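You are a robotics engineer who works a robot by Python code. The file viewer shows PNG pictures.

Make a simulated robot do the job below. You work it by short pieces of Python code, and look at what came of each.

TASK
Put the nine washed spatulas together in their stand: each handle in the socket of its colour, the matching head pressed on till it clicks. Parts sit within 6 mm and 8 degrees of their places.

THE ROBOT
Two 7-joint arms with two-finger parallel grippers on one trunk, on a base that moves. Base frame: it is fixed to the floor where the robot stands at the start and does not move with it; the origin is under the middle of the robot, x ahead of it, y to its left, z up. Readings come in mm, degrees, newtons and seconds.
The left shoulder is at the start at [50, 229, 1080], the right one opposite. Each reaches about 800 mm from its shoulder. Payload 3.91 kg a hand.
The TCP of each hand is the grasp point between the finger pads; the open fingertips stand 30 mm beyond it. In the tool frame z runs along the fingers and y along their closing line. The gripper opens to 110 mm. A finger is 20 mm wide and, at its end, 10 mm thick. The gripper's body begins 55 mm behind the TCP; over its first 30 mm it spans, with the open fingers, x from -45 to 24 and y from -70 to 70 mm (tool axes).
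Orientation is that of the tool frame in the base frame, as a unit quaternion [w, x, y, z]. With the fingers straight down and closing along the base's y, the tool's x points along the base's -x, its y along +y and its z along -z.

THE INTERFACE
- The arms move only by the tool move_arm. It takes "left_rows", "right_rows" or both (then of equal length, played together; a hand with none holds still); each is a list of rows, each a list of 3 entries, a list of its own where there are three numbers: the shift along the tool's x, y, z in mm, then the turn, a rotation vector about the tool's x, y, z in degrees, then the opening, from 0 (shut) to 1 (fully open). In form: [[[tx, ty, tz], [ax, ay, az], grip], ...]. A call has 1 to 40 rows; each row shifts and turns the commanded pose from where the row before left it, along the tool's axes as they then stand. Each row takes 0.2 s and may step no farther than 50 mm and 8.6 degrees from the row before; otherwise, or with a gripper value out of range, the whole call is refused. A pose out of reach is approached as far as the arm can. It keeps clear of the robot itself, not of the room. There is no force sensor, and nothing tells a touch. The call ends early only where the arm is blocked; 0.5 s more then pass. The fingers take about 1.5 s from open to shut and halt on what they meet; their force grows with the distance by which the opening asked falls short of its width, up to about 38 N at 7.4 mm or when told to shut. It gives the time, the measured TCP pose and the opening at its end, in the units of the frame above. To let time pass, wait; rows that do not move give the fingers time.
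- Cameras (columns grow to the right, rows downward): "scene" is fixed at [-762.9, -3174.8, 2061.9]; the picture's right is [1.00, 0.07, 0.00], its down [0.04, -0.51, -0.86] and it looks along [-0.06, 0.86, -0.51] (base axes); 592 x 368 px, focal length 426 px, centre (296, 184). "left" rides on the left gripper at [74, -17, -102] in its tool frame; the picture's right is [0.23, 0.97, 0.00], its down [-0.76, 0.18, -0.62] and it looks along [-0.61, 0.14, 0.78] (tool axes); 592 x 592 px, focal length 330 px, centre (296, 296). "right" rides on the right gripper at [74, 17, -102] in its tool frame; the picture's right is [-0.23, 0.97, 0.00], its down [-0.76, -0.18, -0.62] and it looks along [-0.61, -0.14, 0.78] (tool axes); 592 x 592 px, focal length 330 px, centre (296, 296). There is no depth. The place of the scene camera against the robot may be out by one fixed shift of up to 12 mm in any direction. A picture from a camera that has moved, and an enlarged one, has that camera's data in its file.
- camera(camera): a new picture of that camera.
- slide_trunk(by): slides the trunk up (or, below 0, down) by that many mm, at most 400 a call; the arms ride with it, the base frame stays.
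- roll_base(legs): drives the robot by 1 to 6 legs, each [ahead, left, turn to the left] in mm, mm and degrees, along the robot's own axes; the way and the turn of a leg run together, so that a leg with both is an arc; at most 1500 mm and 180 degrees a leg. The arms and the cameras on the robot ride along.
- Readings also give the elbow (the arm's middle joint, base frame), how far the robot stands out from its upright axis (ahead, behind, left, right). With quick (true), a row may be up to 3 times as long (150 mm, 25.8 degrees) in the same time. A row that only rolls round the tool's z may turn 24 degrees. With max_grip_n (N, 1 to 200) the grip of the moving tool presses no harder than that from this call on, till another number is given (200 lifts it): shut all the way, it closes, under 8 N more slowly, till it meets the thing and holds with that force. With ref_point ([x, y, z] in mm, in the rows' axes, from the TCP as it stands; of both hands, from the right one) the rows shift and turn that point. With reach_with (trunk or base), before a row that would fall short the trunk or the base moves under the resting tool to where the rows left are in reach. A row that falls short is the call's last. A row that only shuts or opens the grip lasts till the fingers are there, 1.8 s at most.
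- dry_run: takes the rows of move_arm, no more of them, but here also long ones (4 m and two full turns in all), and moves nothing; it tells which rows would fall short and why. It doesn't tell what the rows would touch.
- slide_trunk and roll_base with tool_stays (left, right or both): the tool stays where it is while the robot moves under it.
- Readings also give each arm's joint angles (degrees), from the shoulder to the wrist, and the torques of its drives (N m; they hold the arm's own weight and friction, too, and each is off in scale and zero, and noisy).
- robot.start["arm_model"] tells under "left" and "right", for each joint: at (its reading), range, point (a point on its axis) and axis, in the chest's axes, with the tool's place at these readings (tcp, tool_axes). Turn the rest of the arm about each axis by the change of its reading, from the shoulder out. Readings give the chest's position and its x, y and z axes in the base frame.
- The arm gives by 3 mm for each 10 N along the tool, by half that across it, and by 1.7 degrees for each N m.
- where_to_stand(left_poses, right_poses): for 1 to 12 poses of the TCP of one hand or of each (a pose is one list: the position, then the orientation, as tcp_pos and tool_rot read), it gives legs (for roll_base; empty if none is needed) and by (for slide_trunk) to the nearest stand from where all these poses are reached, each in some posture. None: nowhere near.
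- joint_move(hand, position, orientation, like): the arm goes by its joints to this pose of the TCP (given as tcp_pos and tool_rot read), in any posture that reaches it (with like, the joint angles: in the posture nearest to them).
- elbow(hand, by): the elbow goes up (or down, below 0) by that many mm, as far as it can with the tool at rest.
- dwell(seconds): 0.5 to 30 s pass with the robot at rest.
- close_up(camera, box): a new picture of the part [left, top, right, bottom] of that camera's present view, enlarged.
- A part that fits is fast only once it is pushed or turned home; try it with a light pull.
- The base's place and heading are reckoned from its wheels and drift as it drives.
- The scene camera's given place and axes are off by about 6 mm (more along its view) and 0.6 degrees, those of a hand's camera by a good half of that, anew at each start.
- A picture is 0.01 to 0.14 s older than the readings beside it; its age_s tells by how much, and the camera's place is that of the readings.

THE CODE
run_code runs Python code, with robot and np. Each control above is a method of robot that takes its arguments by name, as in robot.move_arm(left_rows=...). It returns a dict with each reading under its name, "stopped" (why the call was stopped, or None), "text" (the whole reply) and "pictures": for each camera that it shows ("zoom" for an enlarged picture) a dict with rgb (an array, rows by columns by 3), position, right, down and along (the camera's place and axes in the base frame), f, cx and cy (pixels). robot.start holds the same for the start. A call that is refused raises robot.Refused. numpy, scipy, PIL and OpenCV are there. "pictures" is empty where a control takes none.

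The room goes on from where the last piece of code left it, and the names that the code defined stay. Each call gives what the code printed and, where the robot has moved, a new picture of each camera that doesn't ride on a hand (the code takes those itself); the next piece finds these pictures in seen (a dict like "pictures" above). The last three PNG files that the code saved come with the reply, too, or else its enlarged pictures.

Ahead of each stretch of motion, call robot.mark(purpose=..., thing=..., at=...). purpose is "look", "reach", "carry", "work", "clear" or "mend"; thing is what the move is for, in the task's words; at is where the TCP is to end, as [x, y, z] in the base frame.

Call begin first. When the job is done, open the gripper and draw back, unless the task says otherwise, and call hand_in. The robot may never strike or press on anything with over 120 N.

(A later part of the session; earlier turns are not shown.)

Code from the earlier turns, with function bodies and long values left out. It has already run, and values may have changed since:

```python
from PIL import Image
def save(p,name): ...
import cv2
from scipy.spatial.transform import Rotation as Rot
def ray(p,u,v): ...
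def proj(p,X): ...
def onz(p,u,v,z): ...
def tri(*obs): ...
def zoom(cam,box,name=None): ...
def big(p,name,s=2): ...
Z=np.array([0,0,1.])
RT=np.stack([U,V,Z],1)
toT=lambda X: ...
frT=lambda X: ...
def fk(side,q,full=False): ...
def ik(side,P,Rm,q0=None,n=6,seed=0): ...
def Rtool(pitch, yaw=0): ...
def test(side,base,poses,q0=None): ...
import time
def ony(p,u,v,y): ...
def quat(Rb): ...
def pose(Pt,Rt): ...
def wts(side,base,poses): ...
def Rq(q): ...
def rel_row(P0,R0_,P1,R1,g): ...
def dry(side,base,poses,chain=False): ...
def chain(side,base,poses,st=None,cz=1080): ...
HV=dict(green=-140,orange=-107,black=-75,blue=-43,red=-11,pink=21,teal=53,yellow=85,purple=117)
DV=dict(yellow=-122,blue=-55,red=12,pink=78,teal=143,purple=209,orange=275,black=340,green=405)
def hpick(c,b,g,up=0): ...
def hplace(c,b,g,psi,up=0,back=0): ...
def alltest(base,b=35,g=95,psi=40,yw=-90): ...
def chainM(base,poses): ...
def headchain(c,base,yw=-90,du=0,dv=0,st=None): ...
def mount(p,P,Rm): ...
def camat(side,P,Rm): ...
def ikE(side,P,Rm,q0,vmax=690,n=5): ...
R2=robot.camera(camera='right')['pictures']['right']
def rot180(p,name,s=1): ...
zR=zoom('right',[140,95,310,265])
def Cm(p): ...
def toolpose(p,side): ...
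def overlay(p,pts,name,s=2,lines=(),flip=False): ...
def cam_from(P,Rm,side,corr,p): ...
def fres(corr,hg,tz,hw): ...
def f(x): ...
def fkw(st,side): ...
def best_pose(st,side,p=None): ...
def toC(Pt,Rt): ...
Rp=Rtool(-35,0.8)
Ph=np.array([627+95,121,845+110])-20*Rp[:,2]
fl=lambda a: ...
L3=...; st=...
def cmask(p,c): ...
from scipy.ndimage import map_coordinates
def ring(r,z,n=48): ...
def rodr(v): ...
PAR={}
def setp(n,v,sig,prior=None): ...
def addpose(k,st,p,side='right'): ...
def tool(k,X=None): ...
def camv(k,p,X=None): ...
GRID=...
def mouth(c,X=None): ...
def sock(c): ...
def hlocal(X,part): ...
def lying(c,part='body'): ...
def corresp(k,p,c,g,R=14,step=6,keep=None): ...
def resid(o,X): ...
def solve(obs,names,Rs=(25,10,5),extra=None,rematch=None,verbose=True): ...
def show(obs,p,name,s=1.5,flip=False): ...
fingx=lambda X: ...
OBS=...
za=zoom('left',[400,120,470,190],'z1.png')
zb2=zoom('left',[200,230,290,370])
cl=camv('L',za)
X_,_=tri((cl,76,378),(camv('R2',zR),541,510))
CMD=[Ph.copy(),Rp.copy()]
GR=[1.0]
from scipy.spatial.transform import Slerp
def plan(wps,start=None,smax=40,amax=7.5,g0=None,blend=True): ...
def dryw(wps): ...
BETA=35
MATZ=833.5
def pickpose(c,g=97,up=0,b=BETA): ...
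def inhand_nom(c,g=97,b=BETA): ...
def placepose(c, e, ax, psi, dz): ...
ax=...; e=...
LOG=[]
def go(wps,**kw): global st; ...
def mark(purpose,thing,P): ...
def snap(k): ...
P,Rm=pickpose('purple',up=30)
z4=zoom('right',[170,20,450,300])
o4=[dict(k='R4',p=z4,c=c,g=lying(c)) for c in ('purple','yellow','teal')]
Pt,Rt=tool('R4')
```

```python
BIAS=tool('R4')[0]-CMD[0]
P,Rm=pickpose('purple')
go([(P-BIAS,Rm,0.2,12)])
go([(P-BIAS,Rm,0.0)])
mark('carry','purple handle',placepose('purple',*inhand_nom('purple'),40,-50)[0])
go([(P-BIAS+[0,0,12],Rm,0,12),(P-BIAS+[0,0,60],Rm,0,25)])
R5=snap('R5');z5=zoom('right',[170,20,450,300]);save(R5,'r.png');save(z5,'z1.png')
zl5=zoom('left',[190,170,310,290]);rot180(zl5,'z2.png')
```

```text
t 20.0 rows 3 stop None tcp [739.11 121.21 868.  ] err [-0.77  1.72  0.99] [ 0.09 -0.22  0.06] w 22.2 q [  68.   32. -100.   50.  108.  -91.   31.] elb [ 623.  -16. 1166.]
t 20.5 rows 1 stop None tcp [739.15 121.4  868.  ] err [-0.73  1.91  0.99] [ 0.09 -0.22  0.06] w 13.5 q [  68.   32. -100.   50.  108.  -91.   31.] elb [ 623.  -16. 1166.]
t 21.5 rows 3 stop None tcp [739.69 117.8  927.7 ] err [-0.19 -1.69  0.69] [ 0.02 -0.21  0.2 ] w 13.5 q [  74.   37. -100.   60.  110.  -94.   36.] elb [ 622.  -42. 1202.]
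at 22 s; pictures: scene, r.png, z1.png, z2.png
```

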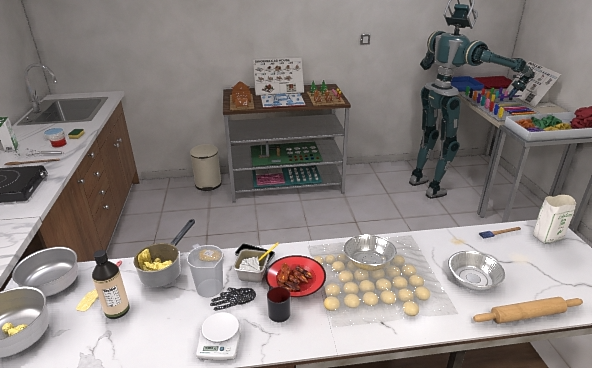

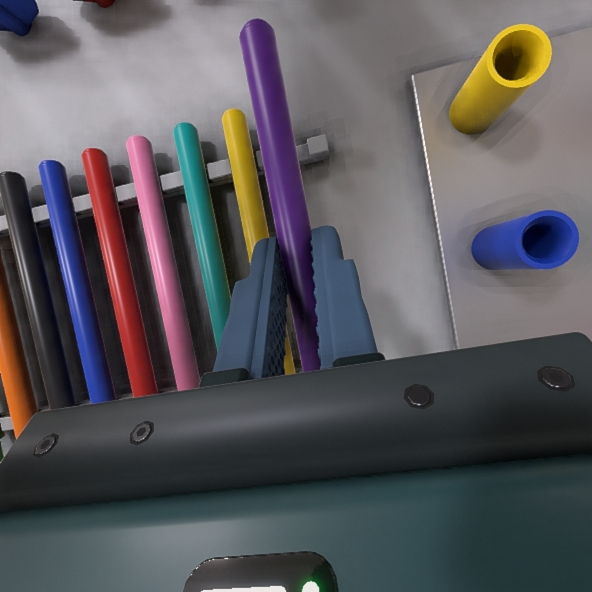

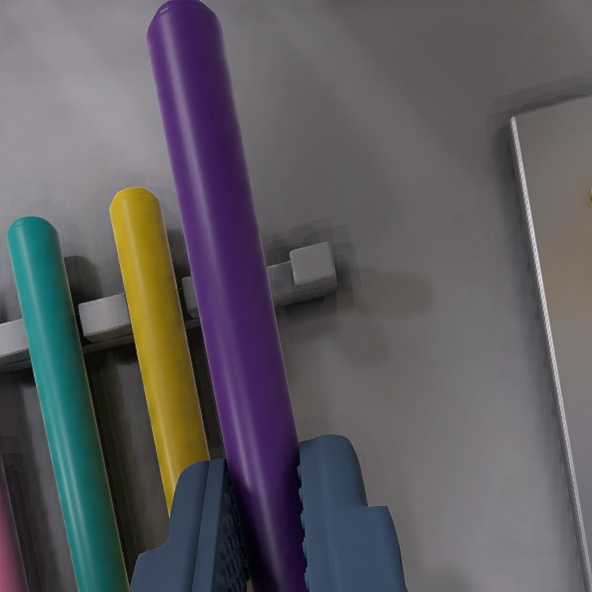

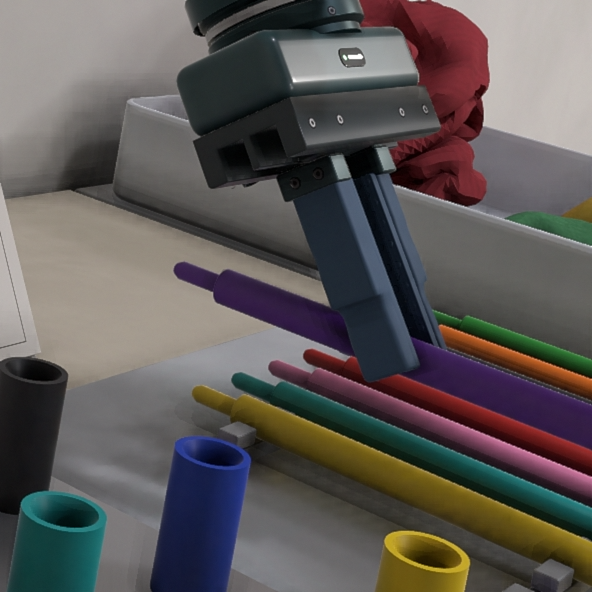

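```python
z5b=zoom('right',[392,10,592,280]);z5c=zoom('right',[0,100,260,360]);z5d=zoom('right',[160,5,400,245])
def axframe(a,b): return rodr([a,0,0])@rodr([0,b,0])
def held(k,c,part='body'):
    # in-hand: foot e (tool frame), axis by two small turns from nominal
    def g(X):
        h=X['i'+c];P,Rm=tool(k,X);A=rodr([0,0,h[4]])@rodr([0,h[3],0])@rodr([0,-(90+BETA),0])
        return P+(h[:3]+hlocal(X,part)@A.T)@Rm.T
    return g
def inhand(c):
    h=PAR['i'+c];return h[:3],rodr([0,0,h[4]])@rodr([0,h[3],0])@rodr([0,-(90+BETA),0])@Z
e,ax=inhand_nom('purple');setp('ipurple',[*e,0,0],[2,.7,2,1.5,.5]);print(inhand('purple'),ax)
o5=[dict(k='R5',p=z5b,c=c,g=sock(c)) for c in ('yellow','blue')]+[dict(k='R5',p=z5c,c=c,g=lying(c)) for c in ('teal','pink')]
solve(o5,['pR5'],Rs=(20,6));print('vision-cmd',tool('R5')[0]-CMD[0])
o5h=[dict(k='R5',p=z5d,c='purple',g=held('R5','purple')),dict(k='L',p=zl5,c='purple',g=held('R5','purple')),dict(k='L',p=zl5,c='purple',g=held('R5','purple','tip'))]
solve(o5h,['ipurple'],Rs=(20,6));show(o5h,zl5,'z1.png',flip=True);show(o5h,z5d,'z2.png')
```

```text
(array([79.46, -0.  , 78.66]), array([-0.82,  0.  , -0.57])) [-0.82 -0.   -0.57]
pR5 [-0.27  0.98 -0.9   0.05  0.03 -0.03] +- [0.13 0.14 0.12 0.06 0.06 0.05]
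[('R5', 'yellow', 117, 0.5), ('R5', 'blue', 83, 0.7), ('R5', 'teal', 123, 0.6), ('R5', 'pink', 175, 0.4)]
vision-cmd [-0.3  -0.99 -0.65]
ipurple [79.84  0.34 77.73  0.27  0.38] +- [0.2  0.25 0.36 0.14 0.24]
[('R5', 'purple', 180, 2.6), ('L', 'purple', 114, 0.3), ('L', 'purple', 20, 0.8)]
at 22 s; pictures: z1.png, z2.png
```

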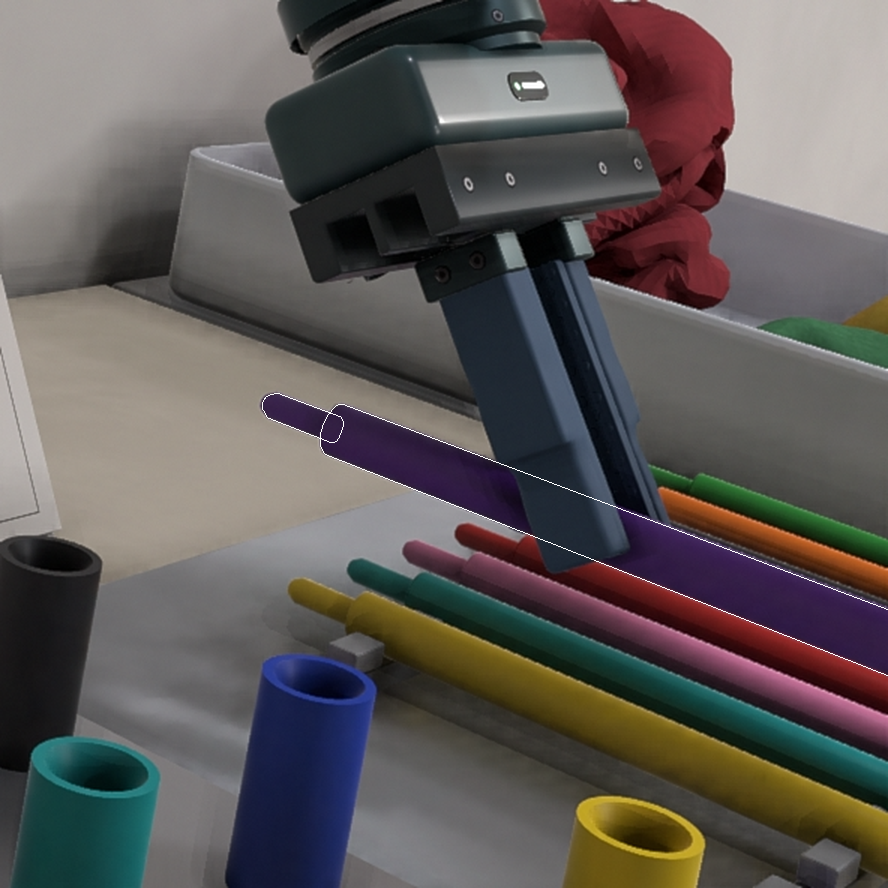

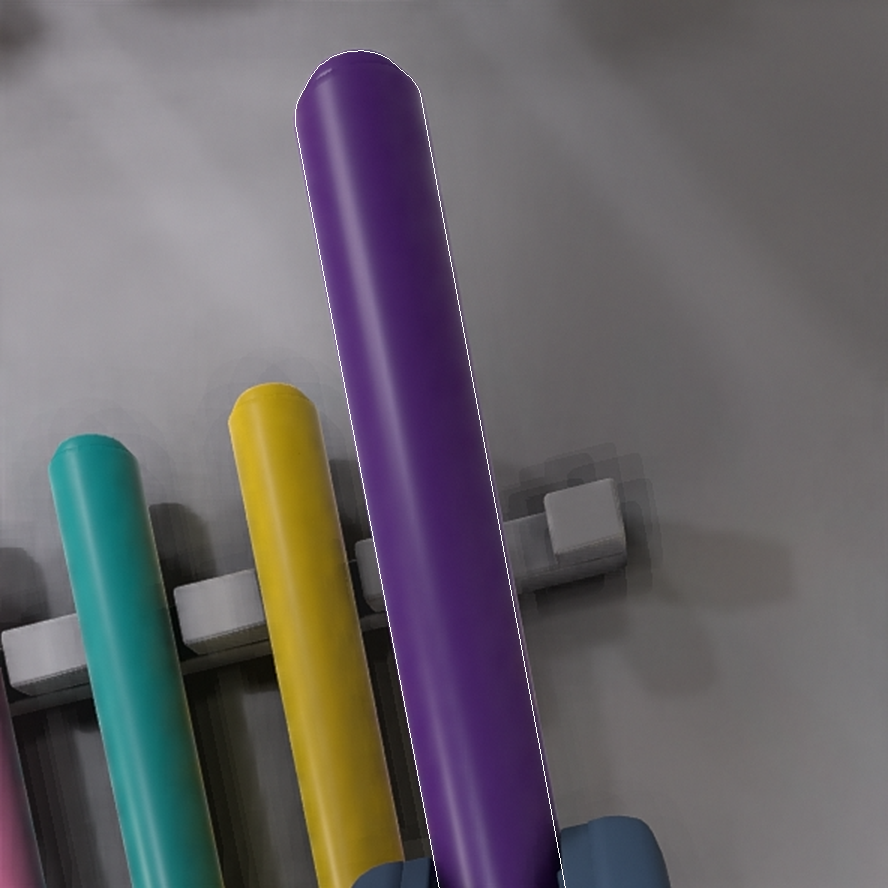

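```python
def mid(A,B,t): return A[0]+(B[0]-A[0])*t,Slerp([0,1],Rot.from_matrix(np.array([A[1],B[1]])))(t).as_matrix()
def carry_h(c,psi=40,dz=12):
    e,ax=inhand(c);B=placepose(c,e,ax,psi,dz);A=(CMD[0],CMD[1]);w=[]
    for t,s in ((.3,.15),(.6,.5),(.85,.85)):
        Rm=mid(A,B,t)[1];P=A[0]+(B[0]-A[0])*s
        foot=(Rm@e)[2];P[2]=max(P[2],(888.5+dz+22 if s>.3 else 900)-foot);w.append((P,Rm,0))
    w.append((B[0],B[1],0,15));return w
def pathinfo(w,c):
    e,ax=inhand(c);rows,Pi,Ri=plan(w)
    for P,Rm in list(zip(Pi,Ri))[::2]: print('tcp',np.round(P),'foot',np.round(P+Rm@e),'tip',np.round(P+Rm@(e+203*ax)),'cam',np.round(P+Rm@[84,17,-115]))
w=carry_h('purple');pathinfo(w,'purple');print(dryw(w))
```

```text
tcp [740. 119. 927.] foot [630. 119. 909.] tip [833. 119. 908.] cam [ 737.  136. 1069.]
tcp [745. 139. 946.] foot [642. 132. 904.] tip [839. 147. 949.] cam [ 709.  142. 1085.]
tcp [749. 158. 965.] foot [659. 148. 900.] tip [840. 173. 990.] cam [ 684.  146. 1092.]
tcp [760. 203. 993.] foot [688. 192. 909.] tip [ 841.  222. 1039.] cam [ 669.  175. 1101.]
tcp [ 771.  247. 1021.] foot [720. 239. 922.] tip [ 838.  268. 1085.] cam [ 662.  204. 1103.]
tcp [ 782.  292. 1027.] foot [751. 288. 920.] tip [ 834.  312. 1104.] cam [ 663.  236. 1085.]
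tcp [ 792.  337. 1033.] foot [782. 339. 922.] tip [ 828.  354. 1120.] cam [ 670.  270. 1063.]
tcp [ 797.  356. 1022.] foot [799. 363. 911.] tip [ 822.  371. 1112.] cam [ 675.  283. 1035.]
tcp [ 802.  375. 1010.] foot [816. 387. 900.] tip [ 816.  387. 1103.] cam [ 682.  297. 1007.]
every row is in reach
at 22 s; pictures: scene
```

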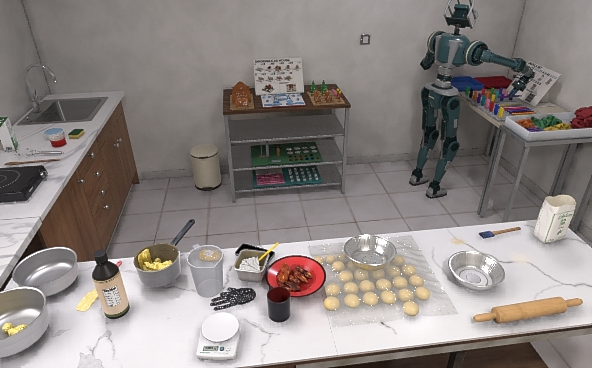

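```python
def box(cam,pts,pad=12,mn=98):
    q=proj(cam,np.asarray(pts));lo,hi=q.min(0)-pad,q.max(0)+pad;s=min(max(mn,(hi-lo).max()),592);c=np.clip((lo+hi)/2,s/2,592-s/2)
    return [float(c[0]-s/2),float(c[1]-s/2),float(c[0]+s/2),float(c[1]+s/2)]
go(w)
R6=snap('R6');rot180(R6,'r.png')
c='purple';pts=np.vstack([sock(c)(PAR),held('R6',c)(PAR)[:96]])
z6=zoom('right',box(camv('R6',R6),pts));zl6=zoom('left',box(camv('L',L3),pts));zl6b=zoom('left',box(camv('L',L3),held('R6',c,'tip')(PAR)))
o6=[dict(k='R6',p=z6,c=c,g=sock(c)),dict(k='R6',p=z6,c=c,g=held('R6',c)),dict(k='L',p=zl6,c=c,g=sock(c)),dict(k='L',p=zl6,c=c,g=held('R6',c)),dict(k='L',p=zl6b,c=c,g=held('R6',c)),dict(k='L',p=zl6b,c=c,g=held('R6',c,'tip'))]
show(o6,z6,'z1.png',flip=True);show(o6,zl6,'z2.png',flip=True)
```

```text
t 25.3 rows 16 stop None tcp [ 802.    374.51 1010.4 ] err [ 0.22 -0.95  0.03] [ 0.04 -0.14  0.08] w 13.5 q [ 73.  31. -97.  96.  19. -45.  73.] elb [ 634.  -11. 1191.]
at 25 s; pictures: scene, r.png, z1.png, z2.png
```

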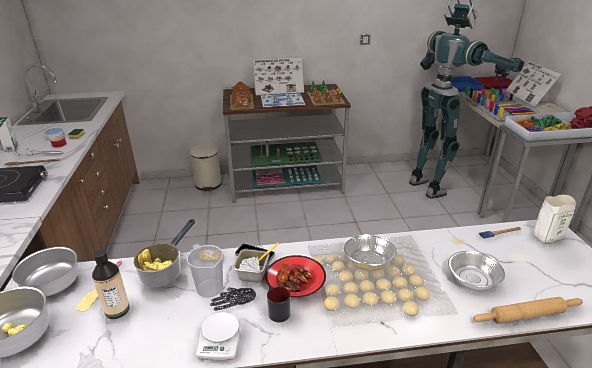

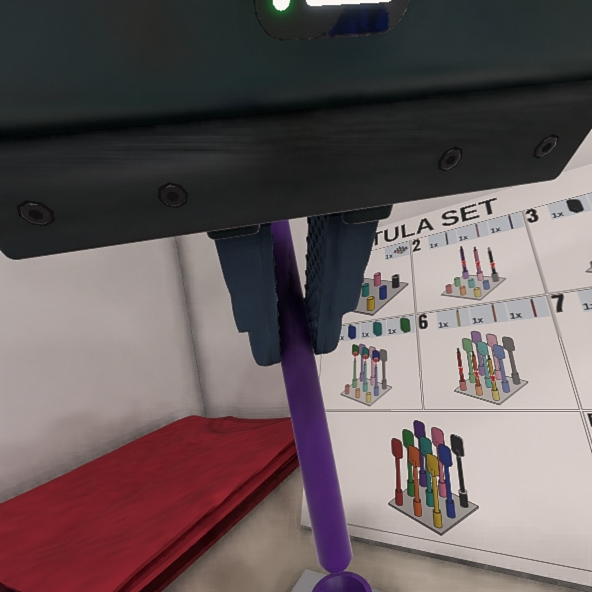

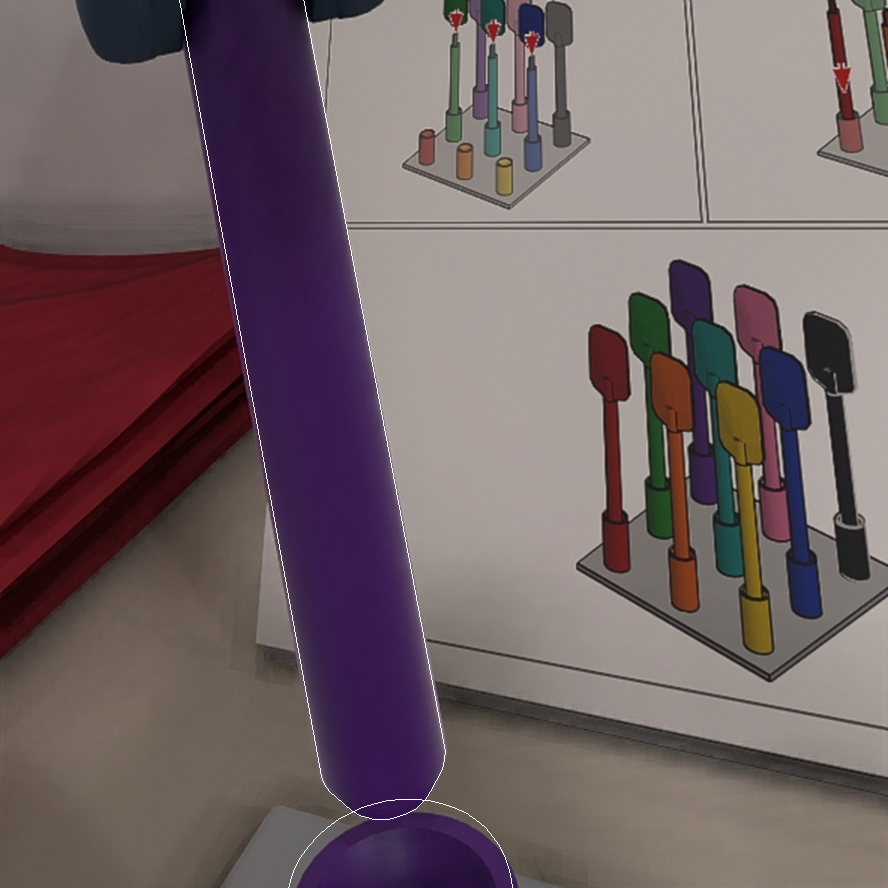

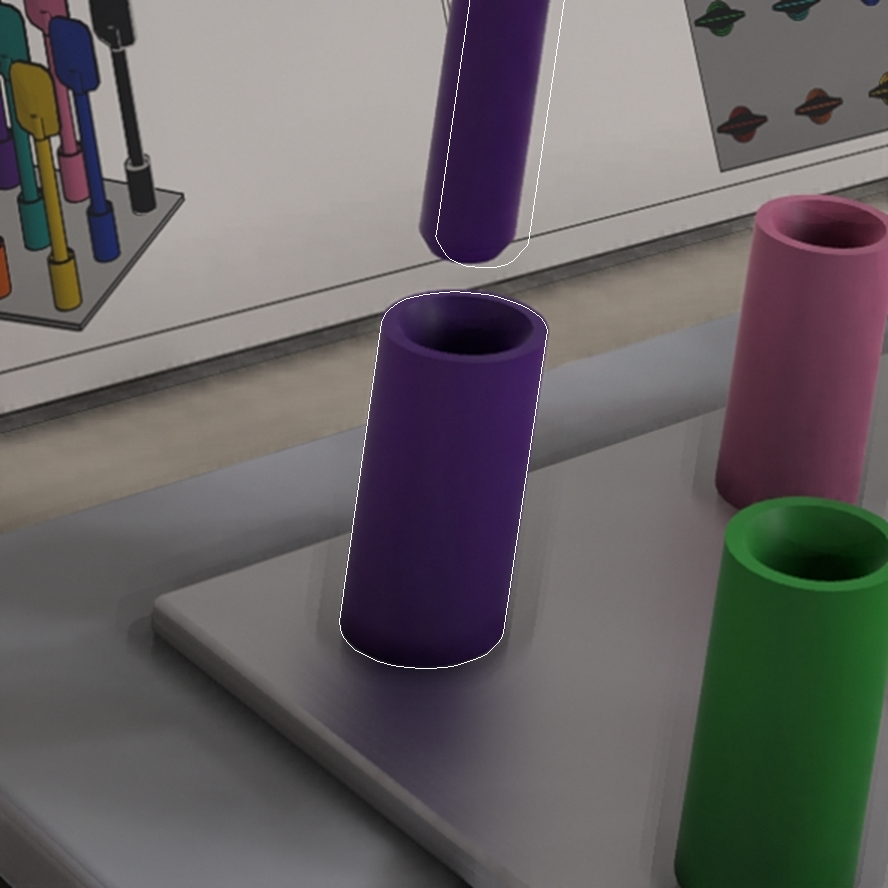

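```python
o6[0]['keep']=lambda X,n:True
ALL=OBS+o4[:2]+o5+o5h+o6
names=['mright','mleft','fing','stand','sgeo','hgeo','rackz','hpurple','hyellow','hteal','hpink','pR2','pR3','pR4','pR5','pR6','ipurple']
t=time.time()
solve(o6,['pR6'],Rs=(25,12),verbose=False)
solve(ALL,names,Rs=(12,6),extra=fingx);print(time.time()-t)
show(o6,z6,'z1.png',flip=True);show(o6,zl6,'z2.png',flip=True);show(o6,zl6b,'z3.png',flip=True)
def hreport(k,c):
    P,Rm=tool(k);e,ax=inhand(c);f=P+Rm@e;a=Rm@ax
    print('foot-mouth',f-mouth(c),'lean deg',np.degrees(a[:2]),'tool-cmd',P-CMD[0]);return f,a
hreport('R6','purple')
```

```text
mright [-0.39 -0.63  5.13  0.22 -0.23  0.08] +- [0.36 0.25 0.42 0.08 0.08 0.06]
mleft [ 1.22 -3.06 -1.7   0.1   0.21  0.03] +- [0.85 0.83 0.72 0.09 0.08 0.07]
fing [55.94 30.04  9.72] +- [0.23 0.57 0.1 ]
stand [736.25 305.68 887.92   0.48] +- [0.37 0.26 0.44 0.07]
sgeo [80.04 12.8  50.18] +- [0.1  0.04 0.21]
hgeo [  7.03 179.5    3.75  23.68   2.34] +- [0.04 0.45 0.06 0.42 0.38]
rackz [847.92] +- [0.61]
hpurple [628.46 119.08   0.49] +- [0.51 0.32 0.1 ]
hyellow [628.66  86.88   0.47] +- [0.51 0.35 0.1 ]
hteal [628.99  54.87   0.52] +- [0.52 0.39 0.1 ]
hpink [629.09  22.89   0.49] +- [0.57 0.45 0.11]
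pR2 [-0.08 -0.37  0.01 -0.05 -0.05 -0.02] +- [0.39 0.4  0.41 0.06 0.06 0.05]
pR3 [ 0.33 -0.07  0.37  0.02  0.   -0.03] +- [0.3  0.27 0.31 0.06 0.07 0.05]
pR4 [-0.11 -0.   -0.04  0.    0.01  0.01] +- [0.36 0.26 0.39 0.07 0.07 0.06]
pR5 [-0.12  0.58 -0.31  0.02  0.03 -0.03] +- [0.3  0.27 0.3  0.06 0.06 0.05]
pR6 [ 0.14  0.14 -0.06 -0.   -0.    0.  ] +- [0.4  0.37 0.4  0.07 0.07 0.07]
ipurple [79.3   0.44 78.88  0.34  0.39] +- [0.38 0.21 0.54 0.1  0.2 ]
[('R2', 'purple', 34, 0.2), ('R2', 'pink', 42, 0.3), ('R2', 'black', 44, 0.1), ('R2', 'green', 29, 0.1), ('R2', 'teal', 35, 0.2), ('R2', 'blue', 39, 0.1), ('R2', 'red', 35, 0.2), ('R2', 'orange', 46, 0.2), ('R2', 'yellow', 50, 0.3), ('L', 'purple', 53, 0.5), ('L', 'pink', 43, 0.3), ('L', 'black', 38, 0.2), ('L', 'green', 59, 0.7), ('L', 'teal', 51, 0.3), ('L', 'blue', 47, 0.1), ('L', 'red', 70, 0.2), ('L', 'orange', 59, 0.2), ('L', 'yellow', 52, 0.2), ('R3', 'yellow', 108, 0.4), ('R3', 'orange', 56, 0.4), ('R2', 'purple', 162, 0.5), ('R2', 'purple', 18, 0.4), ('R2', 'yellow', 164, 0.5), ('R2', 'yellow', 18, 0.2), ('R2', 'teal', 117, 0.6), ('R2', 'teal', 19, 0.4), ('R2', 'pink', 147, 1.0), ('R2', 'pink', 19, 0.3), ('R3', 'purple', 195, 0.5), ('R3', 'yellow', 186, 0.4), ('R3', 'teal', 143, 0.9), ('R4', 'purple', 168, 0.6), ('R4', 'yellow', 132, 0.5), ('R5', 'yellow', 117, 0.5), ('R5', 'blue', 83, 0.5), ('R5', 'teal', 132, 0.7), ('R5', 'pink', 176, 0.3), ('R5', 'purple', 171, 1.9), ('L', 'purple', 114, 0.3), ('L', 'purple', 20, 0.8), ('R6', 'purple', 24, 0.1), ('R6', 'purple', 105, 2.1), ('L', 'purple', 92, 0.7), ('L', 'purple', 65, 1.6), ('L', 'purple', 88, 0.5), ('L', 'purple', 34, 0.4)]
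42.46822667121887
foot-mouth [ 1.62  0.66 12.31] lean deg [-0.1   0.04] tool-cmd [ 0.01 -0.93 -0.07]
at 25 s; pictures: z1.png, z2.png, z3.png
```

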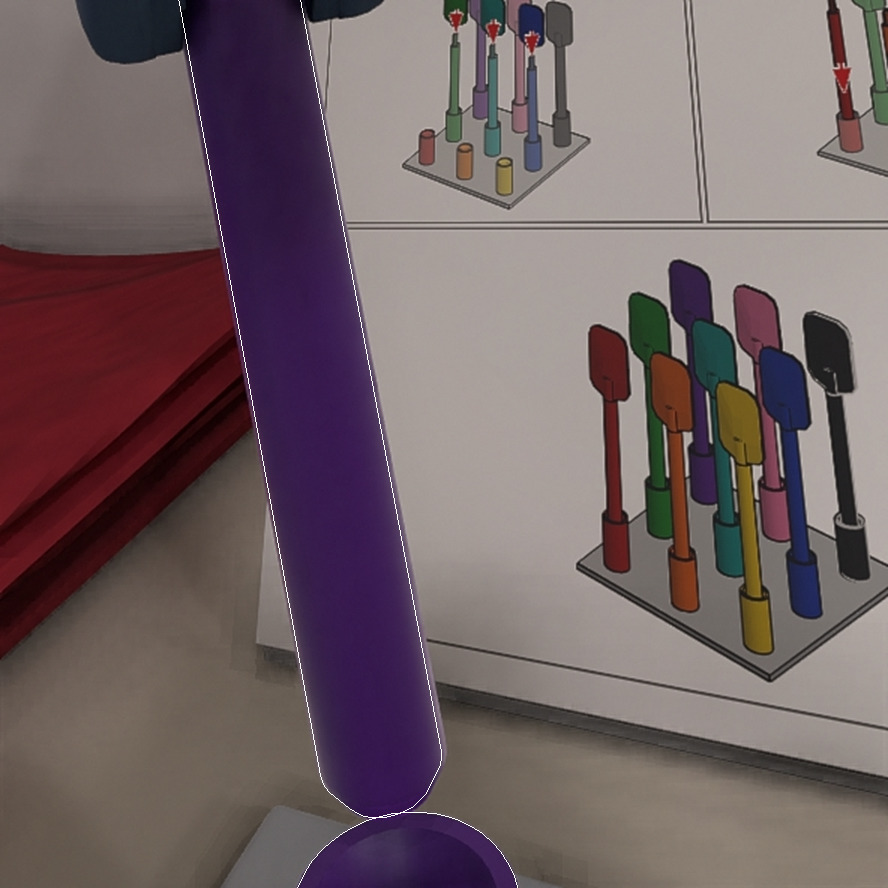

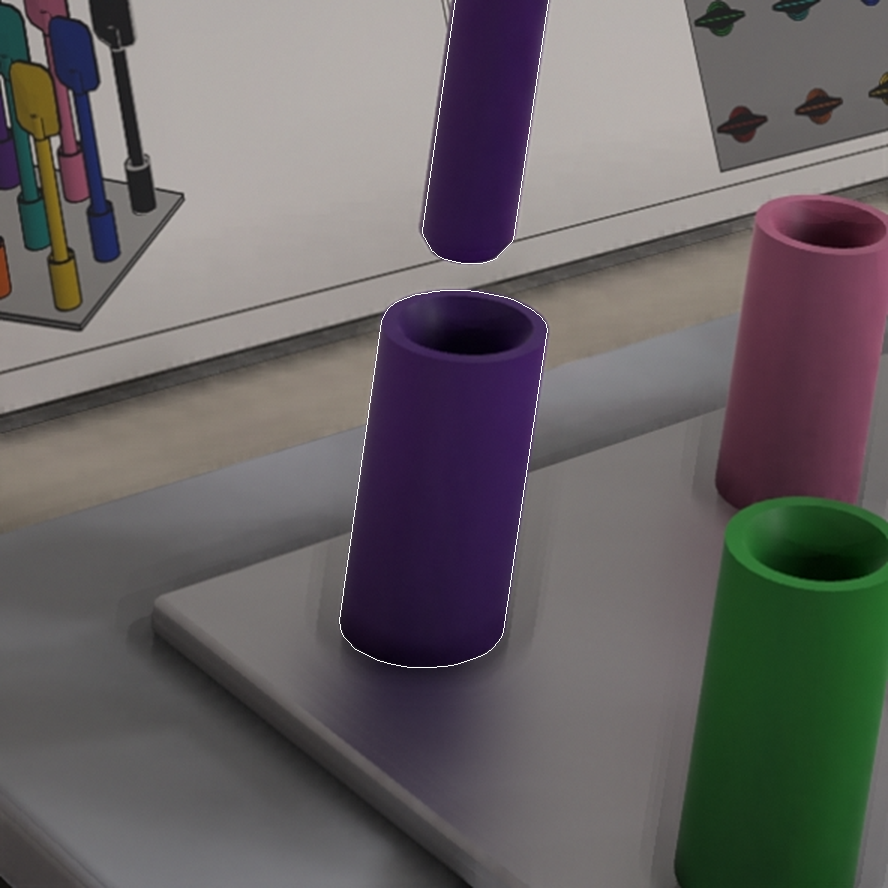

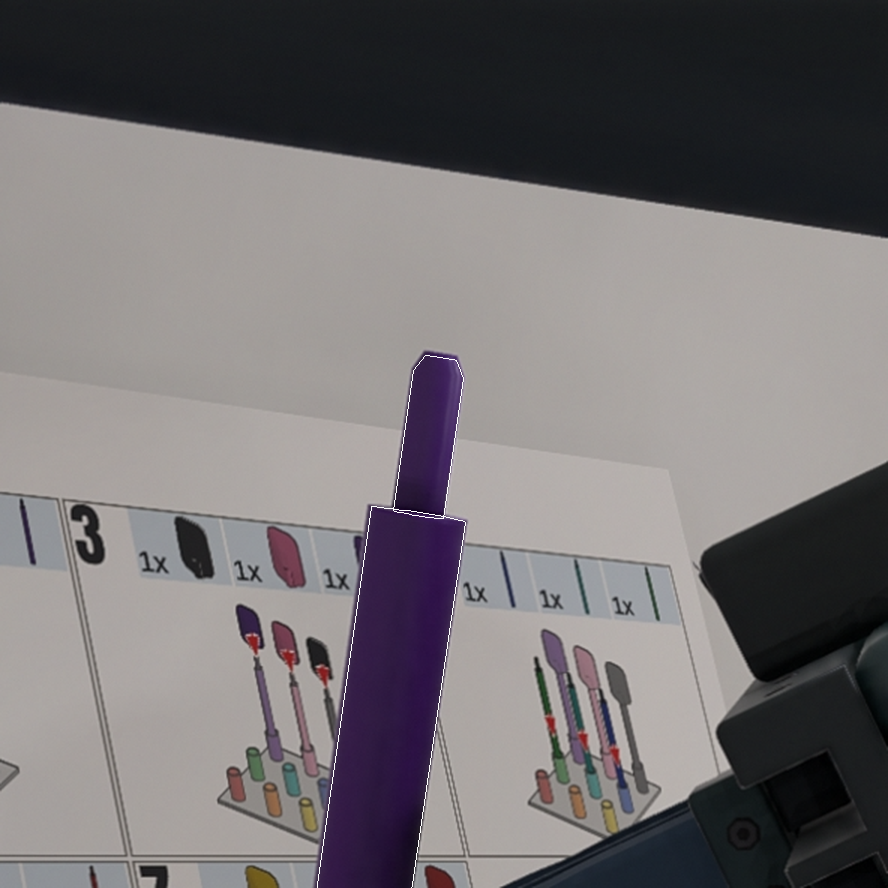

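```python
def hlocal(X,part):
    r,Lh,r2,L2_,ch,rf=X['hgeo']
    if part=='body': return np.vstack([ring(rf-ch*0.7,0),ring(rf,ch),ring(r,Lh)])
    return np.vstack([ring(r2,Lh),ring(r2,Lh+L2_-2.5),ring(r2-1.3,Lh+L2_)])
setp('hgeo',[7,179.5,3.75,23.7,2.4,7.4],[.5,5,.5,3,.7,.5])
solve(ALL,names,Rs=(6,),extra=fingx,verbose=False);print(PAR['hgeo'],PAR['ipurple'],PAR['mright'],PAR['stand'])
f,a=hreport('R6','purple')
P0=CMD[0]+(mouth('purple')-f);Rm=CMD[1]
go([(P0+[0,0,4],Rm,0,8),(P0+[0,0,-8],Rm,0,6),(P0+[0,0,-43],Rm,0,12)])
def look_h(k,c,free=()):
    p=snap(k)
    zr_=zoom('right',box(camv(k,p),np.vstack([sock(c)(PAR),held(k,c)(PAR)[:96]])))
    za_=zoom('left',box(camv('L',L3),np.vstack([sock(c)(PAR),mouth(c)+[0,0,40]])));zb_=zoom('left',box(camv('L',L3),held(k,c,'tip')(PAR)))
    above=lambda X,n:X[2]>PAR['stand'][2]+3
    below=lambda X,n:True
    o=[dict(k=k,p=zr_,c=c,g=sock(c)),dict(k=k,p=zr_,c=c,g=held(k,c),keep=above),dict(k='L',p=za_,c=c,g=sock(c)),dict(k='L',p=za_,c=c,g=held(k,c),keep=above),dict(k='L',p=zb_,c=c,g=held(k,c)),dict(k='L',p=zb_,c=c,g=held(k,c,'tip'))]
    solve(o,['p'+k]+list(free),Rs=(25,12,6));return o,(zr_,za_,zb_)
o7,z7=look_h('R7','purple');hreport('R7','purple');show(o7,z7[0],'z1.png',1,True);show(o7,z7[1],'z2.png',1,True);show(o7,z7[2],'z3.png',1,True)
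print(LOG[-2][-1],LOG[-1][-1])
```

```text
[  7.24 179.44   3.75  23.82   2.19   6.9 ] [79.36  0.45 78.87  0.38  0.46] [-0.36 -0.66  5.2   0.22 -0.22  0.09] [736.25 305.72 887.9    0.48]
foot-mouth [ 1.59  0.64 12.25] lean deg [-0.03  0.02] tool-cmd [ 0.03 -0.89 -0.1 ]
t 27.1 rows 7 stop None tcp [800.24 374.89 955.1 ] err [ 0.05  0.08 -0.01] [ 0.04 -0.14  0.08] w 13.5 q [ 67.  29. -98.  91.  11. -41.  77.] elb [ 624.   -4. 1161.]
pR7 [-1.16  0.12 -0.12  0.02  0.06  0.01] +- [0.11 0.09 0.21 0.06 0.06 0.07]
[('R7', 'purple', 72, 1.6), ('R7', 'purple', 46, 2.9), ('L', 'purple', 69, 0.9), ('L', 'purple', 54, 2.3), ('L', 'purple', 84, 0.8), ('L', 'purple', 39, 0.3)]
foot-mouth [ -1.16   1.31 -42.72] lean deg [-0.02 -0.04] tool-cmd [-1.1   0.3   0.18]
[18.08, 0.12, 8.5, 2.3, -0.47, 0.08, 0.15] [17.41, 0.04, 7.93, 3.15, -0.44, 0.11, 0.15]
at 27 s; pictures: scene, z1.png, z2.png, z3.png
```

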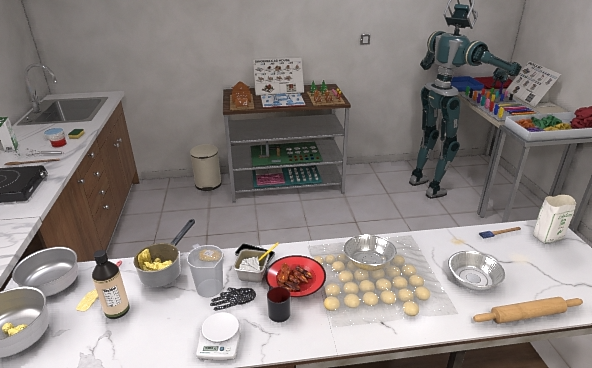

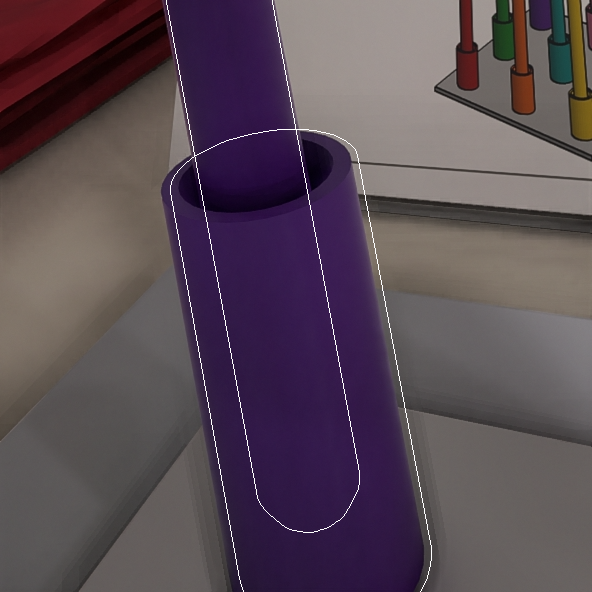

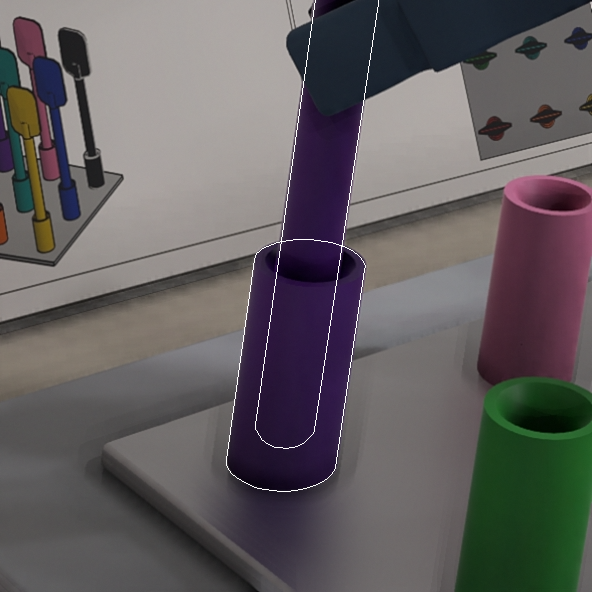

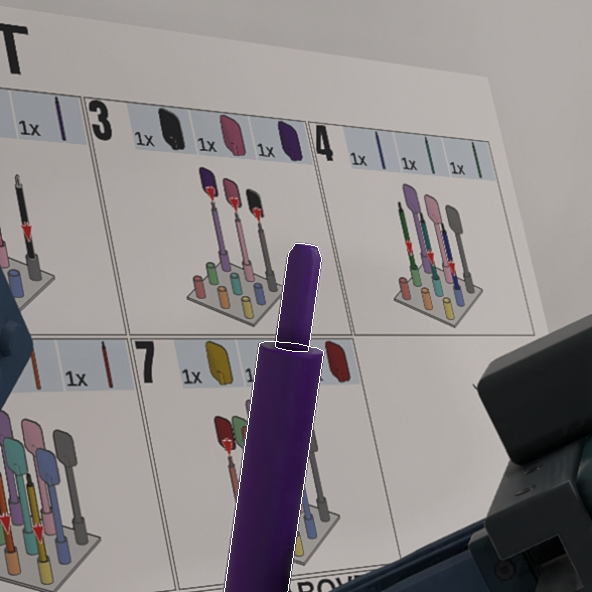

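```python
def corresp(k,p,c,g,R=14,step=6,keep=None):
    cam=camv(k,p);X3=g(PAR);q=proj(cam,X3);idx=cv2.convexHull(q.astype(np.float32),returnPoints=False).ravel()
    ctr=q[idx].mean(0);m=cmask(p,c);H,W=m.shape
    if '_b' not in p: p['_b']=cv2.GaussianBlur(np.asarray(p['rgb']).astype(np.float32),(0,0),0.7)
    im=p['_b'];out=[];acc=0;ts=np.arange(-R-6,R+9.01,.5);dep=(X3-cam['position'])@cam['along']
    for i,j in zip(idx,np.roll(idx,-1)):
        e=q[j]-q[i];l=np.linalg.norm(e)
        if l<1e-6: continue
        n=np.array([e[1],-e[0]])/l
        if n@(q[i]-ctr)<0: n=-n
        while acc<l:
            a=acc/l;acc+=step;x=q[i]+a*e;a3=a/dep[j]/(a/dep[j]+(1-a)/dep[i])
            if keep and not keep(X3[i]*(1-a3)+X3[j]*a3,n): continue
            s=x+ts[:,None]*n
            if s.min()<1 or s[:,0].max()>W-2 or s[:,1].max()>H-2: continue
            co=[s[:,1]-.5,s[:,0]-.5];mm=map_coordinates(m,co,order=0)
            cr=[t for t in np.nonzero(mm[:-1]>mm[1:])[0] if 10<=t<len(ts)-17 and mm[t-7:t+1].mean()>.7 and mm[t+1:t+9].mean()<.3]
            if not cr: continue
            t=min(cr,key=lambda t:abs(ts[t]))
            pr_=np.stack([map_coordinates(im[...,ch],co,order=1) for ch in range(3)],1)
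            gm=np.r_[0,np.linalg.norm(pr_[2:]-pr_[:-2],axis=1),0]
            tp=t-5+int(np.argmax(gm[t-5:t+12]));w=gm[tp-3:tp+4]**2
            out.append((i,j,a3,n[0],n[1],n@x+(w*ts[tp-3:tp+4]).sum()/max(w.sum(),1e-6)))
        acc-=l
    return np.array(out).reshape(-1,6)
mark('work','purple handle',CMD[0]+[0,0,-10])
go([(CMD[0]+[0.4,-0.4,-10],CMD[1],0,4)])
o8,z8=look_h('R8','purple');hreport('R8','purple');show(o8,z8[0],'z1.png',1,True);show(o8,z8[1],'z2.png',1,True);show(o8,z8[2],'z3.png',1,True)
print(LOG[-2][-1],LOG[-1][-1])
```

```text
t 27.9 rows 3 stop None tcp [799.8  374.28 948.8 ] err [-0.8  -0.14  3.69] [ 0.04 -0.14  0.08] w 13.5 q [ 66.  29. -98.  90.  10. -41.  78.] elb [ 625.   -4. 1160.]
pR8 [ 0.38 -0.05 -0.64 -0.06  0.01 -0.  ] +- [0.11 0.09 0.12 0.05 0.06 0.07]
[('R8', 'purple', 48, 0.6), ('R8', 'purple', 26, 2.6), ('L', 'purple', 89, 0.3), ('L', 'purple', 49, 1.2), ('L', 'purple', 81, 0.9), ('L', 'purple', 39, 0.6)]
foot-mouth [ -0.42   0.61 -49.64] lean deg [-0.08 -0.01] tool-cmd [-0.89  0.07  3.24]
[17.41, 0.04, 7.93, 3.15, -0.44, 0.11, 0.15] [14.27, -0.3, 6.18, 2.07, -0.17, 0.24, 0.19]
at 28 s; pictures: scene, z1.png, z2.png, z3.png
```

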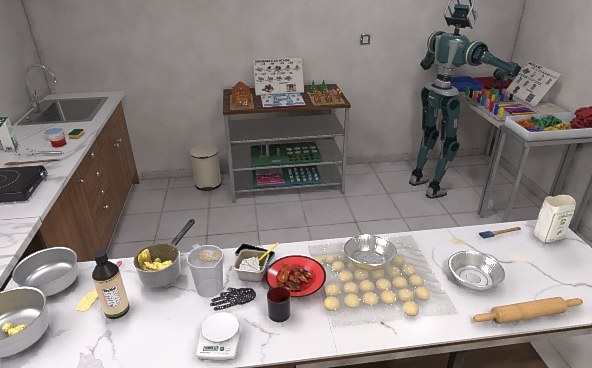

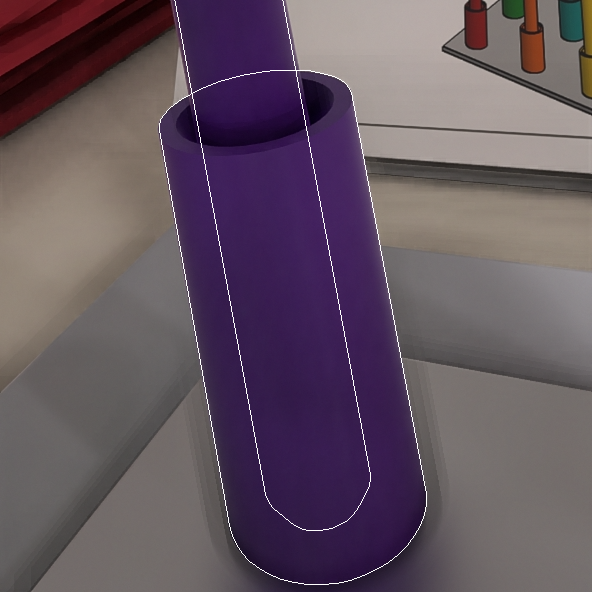

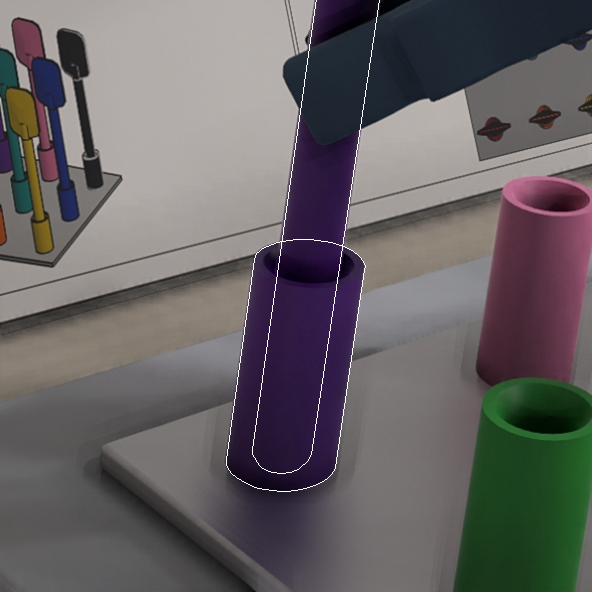

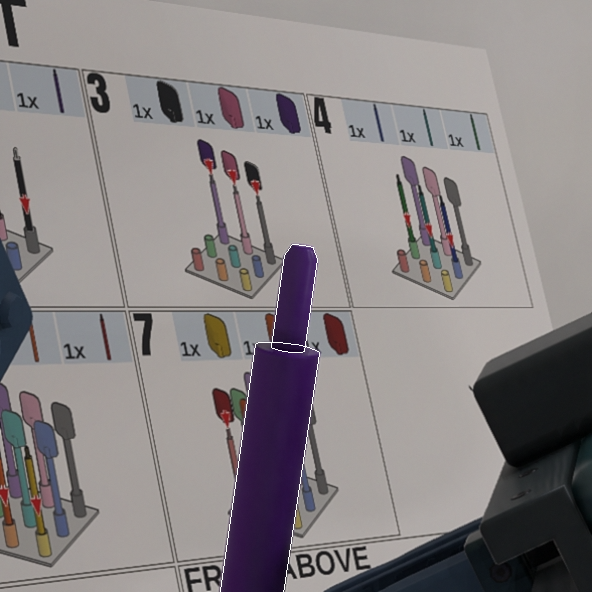

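```python
STAND={}  # colour -> 'handle' or 'head'
ONRACK=set(HV);HEADS={c:np.array([521.,DV[c]+4,MATZ]) for c in DV}
def headpts(B):
    return np.array([[*(B+[0,y,z]),3 if abs(y)>10 or z>50 else 7.5] for y in (-24,-12,0,12,24) for z in (4,20,40,60,78)])
def obstacles(skip=()):
    o={}
    for c in GRID:
        m=mouth(c);o['sock '+c]=np.array([[*(m-[0,0,z]),12.8] for z in (10,25,40)])
        if c in STAND:
            o['stand '+c]=np.array([[*(m+[0,0,z]),7.3] for z in np.arange(0,152,8)])
            if STAND[c]=='head': o['top '+c]=headpts(m+[0,0,130])
        if c in ONRACK:
            h=PAR['h'+c];o['rack '+c]=np.array([[h[0]+s,h[1]+s*np.radians(h[2]),848,7.3] for s in np.arange(5,200,8)])
        if c in HEADS: o['head '+c]=headpts(HEADS[c])
    return {k:v for k,v in o.items() if k not in skip}
def handdist(P,Rm,g,pts):
    q=(pts[:,:3]-P)@Rm;w=max(g*110,13.5)/2
    def bx(lo,hi): return np.linalg.norm(np.maximum(0,np.maximum(np.array(lo)-q,q-np.array(hi))),axis=1)
    d=[bx([-45,-70,-112],[27,70,-55]),np.linalg.norm(q-[83,19,-114],axis=1)-28,np.hypot(np.maximum(0,np.hypot(q[:,0],q[:,1])-50),np.maximum(0,np.maximum(q[:,2]+112,-240-q[:,2])))]
    for s in (-1,1):
        for z0,z1,t in ((2,30,10.5),(-55,2,16)):
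            a,b_=sorted((s*w,s*(w+t)));d.append(bx([-11,a,z0],[11,b_,z1]))
    d=np.array(d)-pts[:,3];i=np.unravel_index(d.argmin(),d.shape);return d.min(),['body','cam','wrist','f','f','f','f'][i[0]]
def clear(w,skip=(),load=None,thr=15):
    rows,Pi,Ri=plan(w);ob=obstacles(skip);res={};gs=[GR[0]]+[r[2] for r in rows]
    for i in range(len(rows)):
        for t in (.33,.66,1):
            P,Rm=mid((Pi[i],Ri[i]),(Pi[i+1],Ri[i+1]),t)
            for k,pts in ob.items():
                d,n=handdist(P,Rm,gs[i+1],pts)
                if load is not None:
                    lp=P+load[:,:3]@Rm.T;dl=(np.linalg.norm(lp[:,None]-pts[None,:,:3],axis=2)-load[:,3:]-pts[:,3]).min()
                    if dl<d: d,n=dl,'load'
                if d<res.get(k,(1e9,))[0]: res[k]=(round(float(d),1),n,i)
    print('rows',len(rows),'close:',{k:v for k,v in res.items() if v[0]<thr});print(dryw(w)[:200])
    return res
ONRACK.discard('purple');STAND['purple']='handle'
for c in ('red','blue','black','orange','green'):
    i=list(HV)[::-1].index(c);setp('h'+c,[629.2+.1*(i-3),22.9-32*(i-3),.48],[2,1.5,.5])
def leave_h():
    P,Rm=CMD;P=P+[0,0,2.5]
    return [(P,Rm,0.27,1.3),(P-Rm[:,2]*55,Rm,0.27,20)]
def to_handle(c,A,g=97,up=30):
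    B=pickpose(c,g,up);w=[]
    for t,s,dz in ((.25,.35,30),(.6,.72,45),(.9,.95,25)):
        w.append((A[0]+(B[0]-A[0])*s+[-25*(1-s),0,dz],mid(A,B,t)[1],0.2))
    return w+[(B[0],B[1],0.2,15)]
w=leave_h();w+=to_handle('pink',w[-1]);clear(w);print([np.round(a[0]) for a in w])
```

```text
rows 21 close: {'stand purple': (-0.3, 'f', 0), 'rack pink': (13.9, 'f', 20), 'rack teal': (13.7, 'f', 20), 'rack red': (13.7, 'f', 20)}
every row is in reach
[array([801., 374., 948.]), array([766., 345., 979.]), array([740., 233., 980.]), array([740., 114., 965.]), array([739.,  40., 926.]), array([739.,  24., 897.])]
at 28 s; pictures: scene
```

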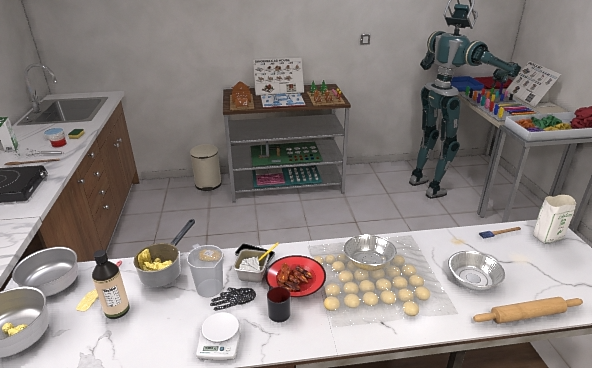

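```python
def standing(c,part='body'):
    def g(X):
        s=X['s'+c];return mouth(c,X)+[s[0],s[1],s[2]-50]+hlocal(X,part)@(rodr([-s[4],s[3],0])).T
    return g
def tip_of(c):
    s=PAR['s'+c];return mouth(c)+[s[0],s[1],s[2]-50]+rodr([-s[4],s[3],0])@Z*(PAR['hgeo'][1]+PAR['hgeo'][3])
SOBS={}
def release_h(c):
    P,Rm=CMD[0].copy(),CMD[1].copy();E=P-Rm[:,2]*55
    mark('clear',c+' handle',E);go([(P,Rm,0.27),(E,Rm,0.27,20)])
    ONRACK.discard(c);STAND[c]='handle';setp('s'+c,np.zeros(5),[.4,.4,1,1.5,1.5])
    k='rel'+c;p=snap(k)
    zr_=zoom('right',box(camv(k,p),np.vstack([sock(c)(PAR),mouth(c)+[0,0,100]])))
    za_=zoom('left',box(camv('L',L3),np.vstack([sock(c)(PAR),mouth(c)+[0,0,60]])));zb_=zoom('left',box(camv('L',L3),standing(c,'tip')(PAR)))
    above=lambda X,n:X[2]>PAR['stand'][2]+10
    o=[dict(k=k,p=zr_,c=c,g=sock(c)),dict(k=k,p=zr_,c=c,g=standing(c),keep=above),dict(k='L',p=za_,c=c,g=sock(c)),dict(k='L',p=za_,c=c,g=standing(c),keep=above),dict(k='L',p=zb_,c=c,g=standing(c)),dict(k='L',p=zb_,c=c,g=standing(c,'tip'))]
    solve(o,['p'+k,'s'+c],Rs=(25,12,6));SOBS[c]=o;print('tip',tip_of(c),tip_of(c)-mouth(c));return o,(zr_,za_,zb_)
def sheet(obs,ps,name,flip=True,s=0.75):
    ims=[]
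    for p in ps: show(obs,p,'_t.png',s,flip);ims.append(Image.open('_t.png').copy())
    import os;os.remove('_t.png')
    W=sum(i.width for i in ims);o=Image.new('RGB',(W,ims[0].height));x=0
    for i in ims: o.paste(i,(x,0));x+=i.width
    o.save(name)
def hover_h(c,g=97):
    w=to_handle(c,(CMD[0],CMD[1]),g);res=clear(w);assert min(v[0] for v in res.values())>5
    mark('reach',c+' handle',pickpose(c,g)[0]);go(w)
    k='hv'+c;p=snap(k);z=zoom('right',[160,20,460,320])
    order=list(HV);i=order.index(c);nb=[a for a in order[max(0,i-1):i+2] if a in ONRACK]
    o=[dict(k=k,p=z,c=a,g=lying(a)) for a in nb if a!='black']
    if 'black' in nb: o.append(dict(k=k,p=z,c='black',g=lying('black')))
    return k,z,o
o,zs=release_h('purple');sheet(o,zs,'z1.png')
k,z,oh=hover_h('pink');solve(oh,['p'+k,'hred'],Rs=(14,6));show(oh,z,'z2.png',1);print('tool-cmd',tool(k)[0]-CMD[0])
```

```text
t 29.3 rows 4 stop None tcp [766.3  345.93 975.9 ] err [ 0.44  0.44 -0.55] [0.14 0.3  0.15] w 29.5 q [ 67.  36. -98. 103.  10. -47.  78.] elb [ 619.  -41. 1172.]
prelpurple [ 0.37 -0.39  0.03 -0.03 -0.02 -0.01] +- [0.31 0.26 0.29 0.07 0.07 0.07]
spurple [-0.06  0.07  0.56 -0.01  0.13] +- [0.29 0.26 0.2  0.14 0.13]
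[('relpurple', 'purple', 92, 0.1), ('relpurple', 'purple', 109, 0.6), ('L', 'purple', 73, 0.5), ('L', 'purple', 89, 1.2), ('L', 'purple', 84, 0.9), ('L', 'purple', 40, 0.6)]
tip [ 815.52  386.96 1041.71] [ -0.1    0.54 153.81]
rows 16 close: {'rack pink': (13.9, 'f', 15), 'rack teal': (13.7, 'f', 15), 'rack red': (13.7, 'f', 15)}
every row is in reach
t 33.0 rows 16 stop None tcp [740.71  25.   897.4 ] err [1.29 1.19 0.39] [-0.17  0.03 -0.16] w 21.9 q [  74.   45. -108.   57.  112.  -91.   24.] elb [ 615.  -81. 1206.]
phvpink [-0.38 -0.45 -0.22 -0.01  0.01  0.02] +- [0.34 0.12 0.37 0.07 0.07 0.06]
hred [629.66  -8.93   0.37] +- [0.47 0.28 0.23]
[('hvpink', 'red', 123, 1.2), ('hvpink', 'pink', 171, 1.2), ('hvpink', 'teal', 164, 1.1)]
tool-cmd [0.8  0.4  0.25]
at 33 s; pictures: scene, z1.png, z2.png
```

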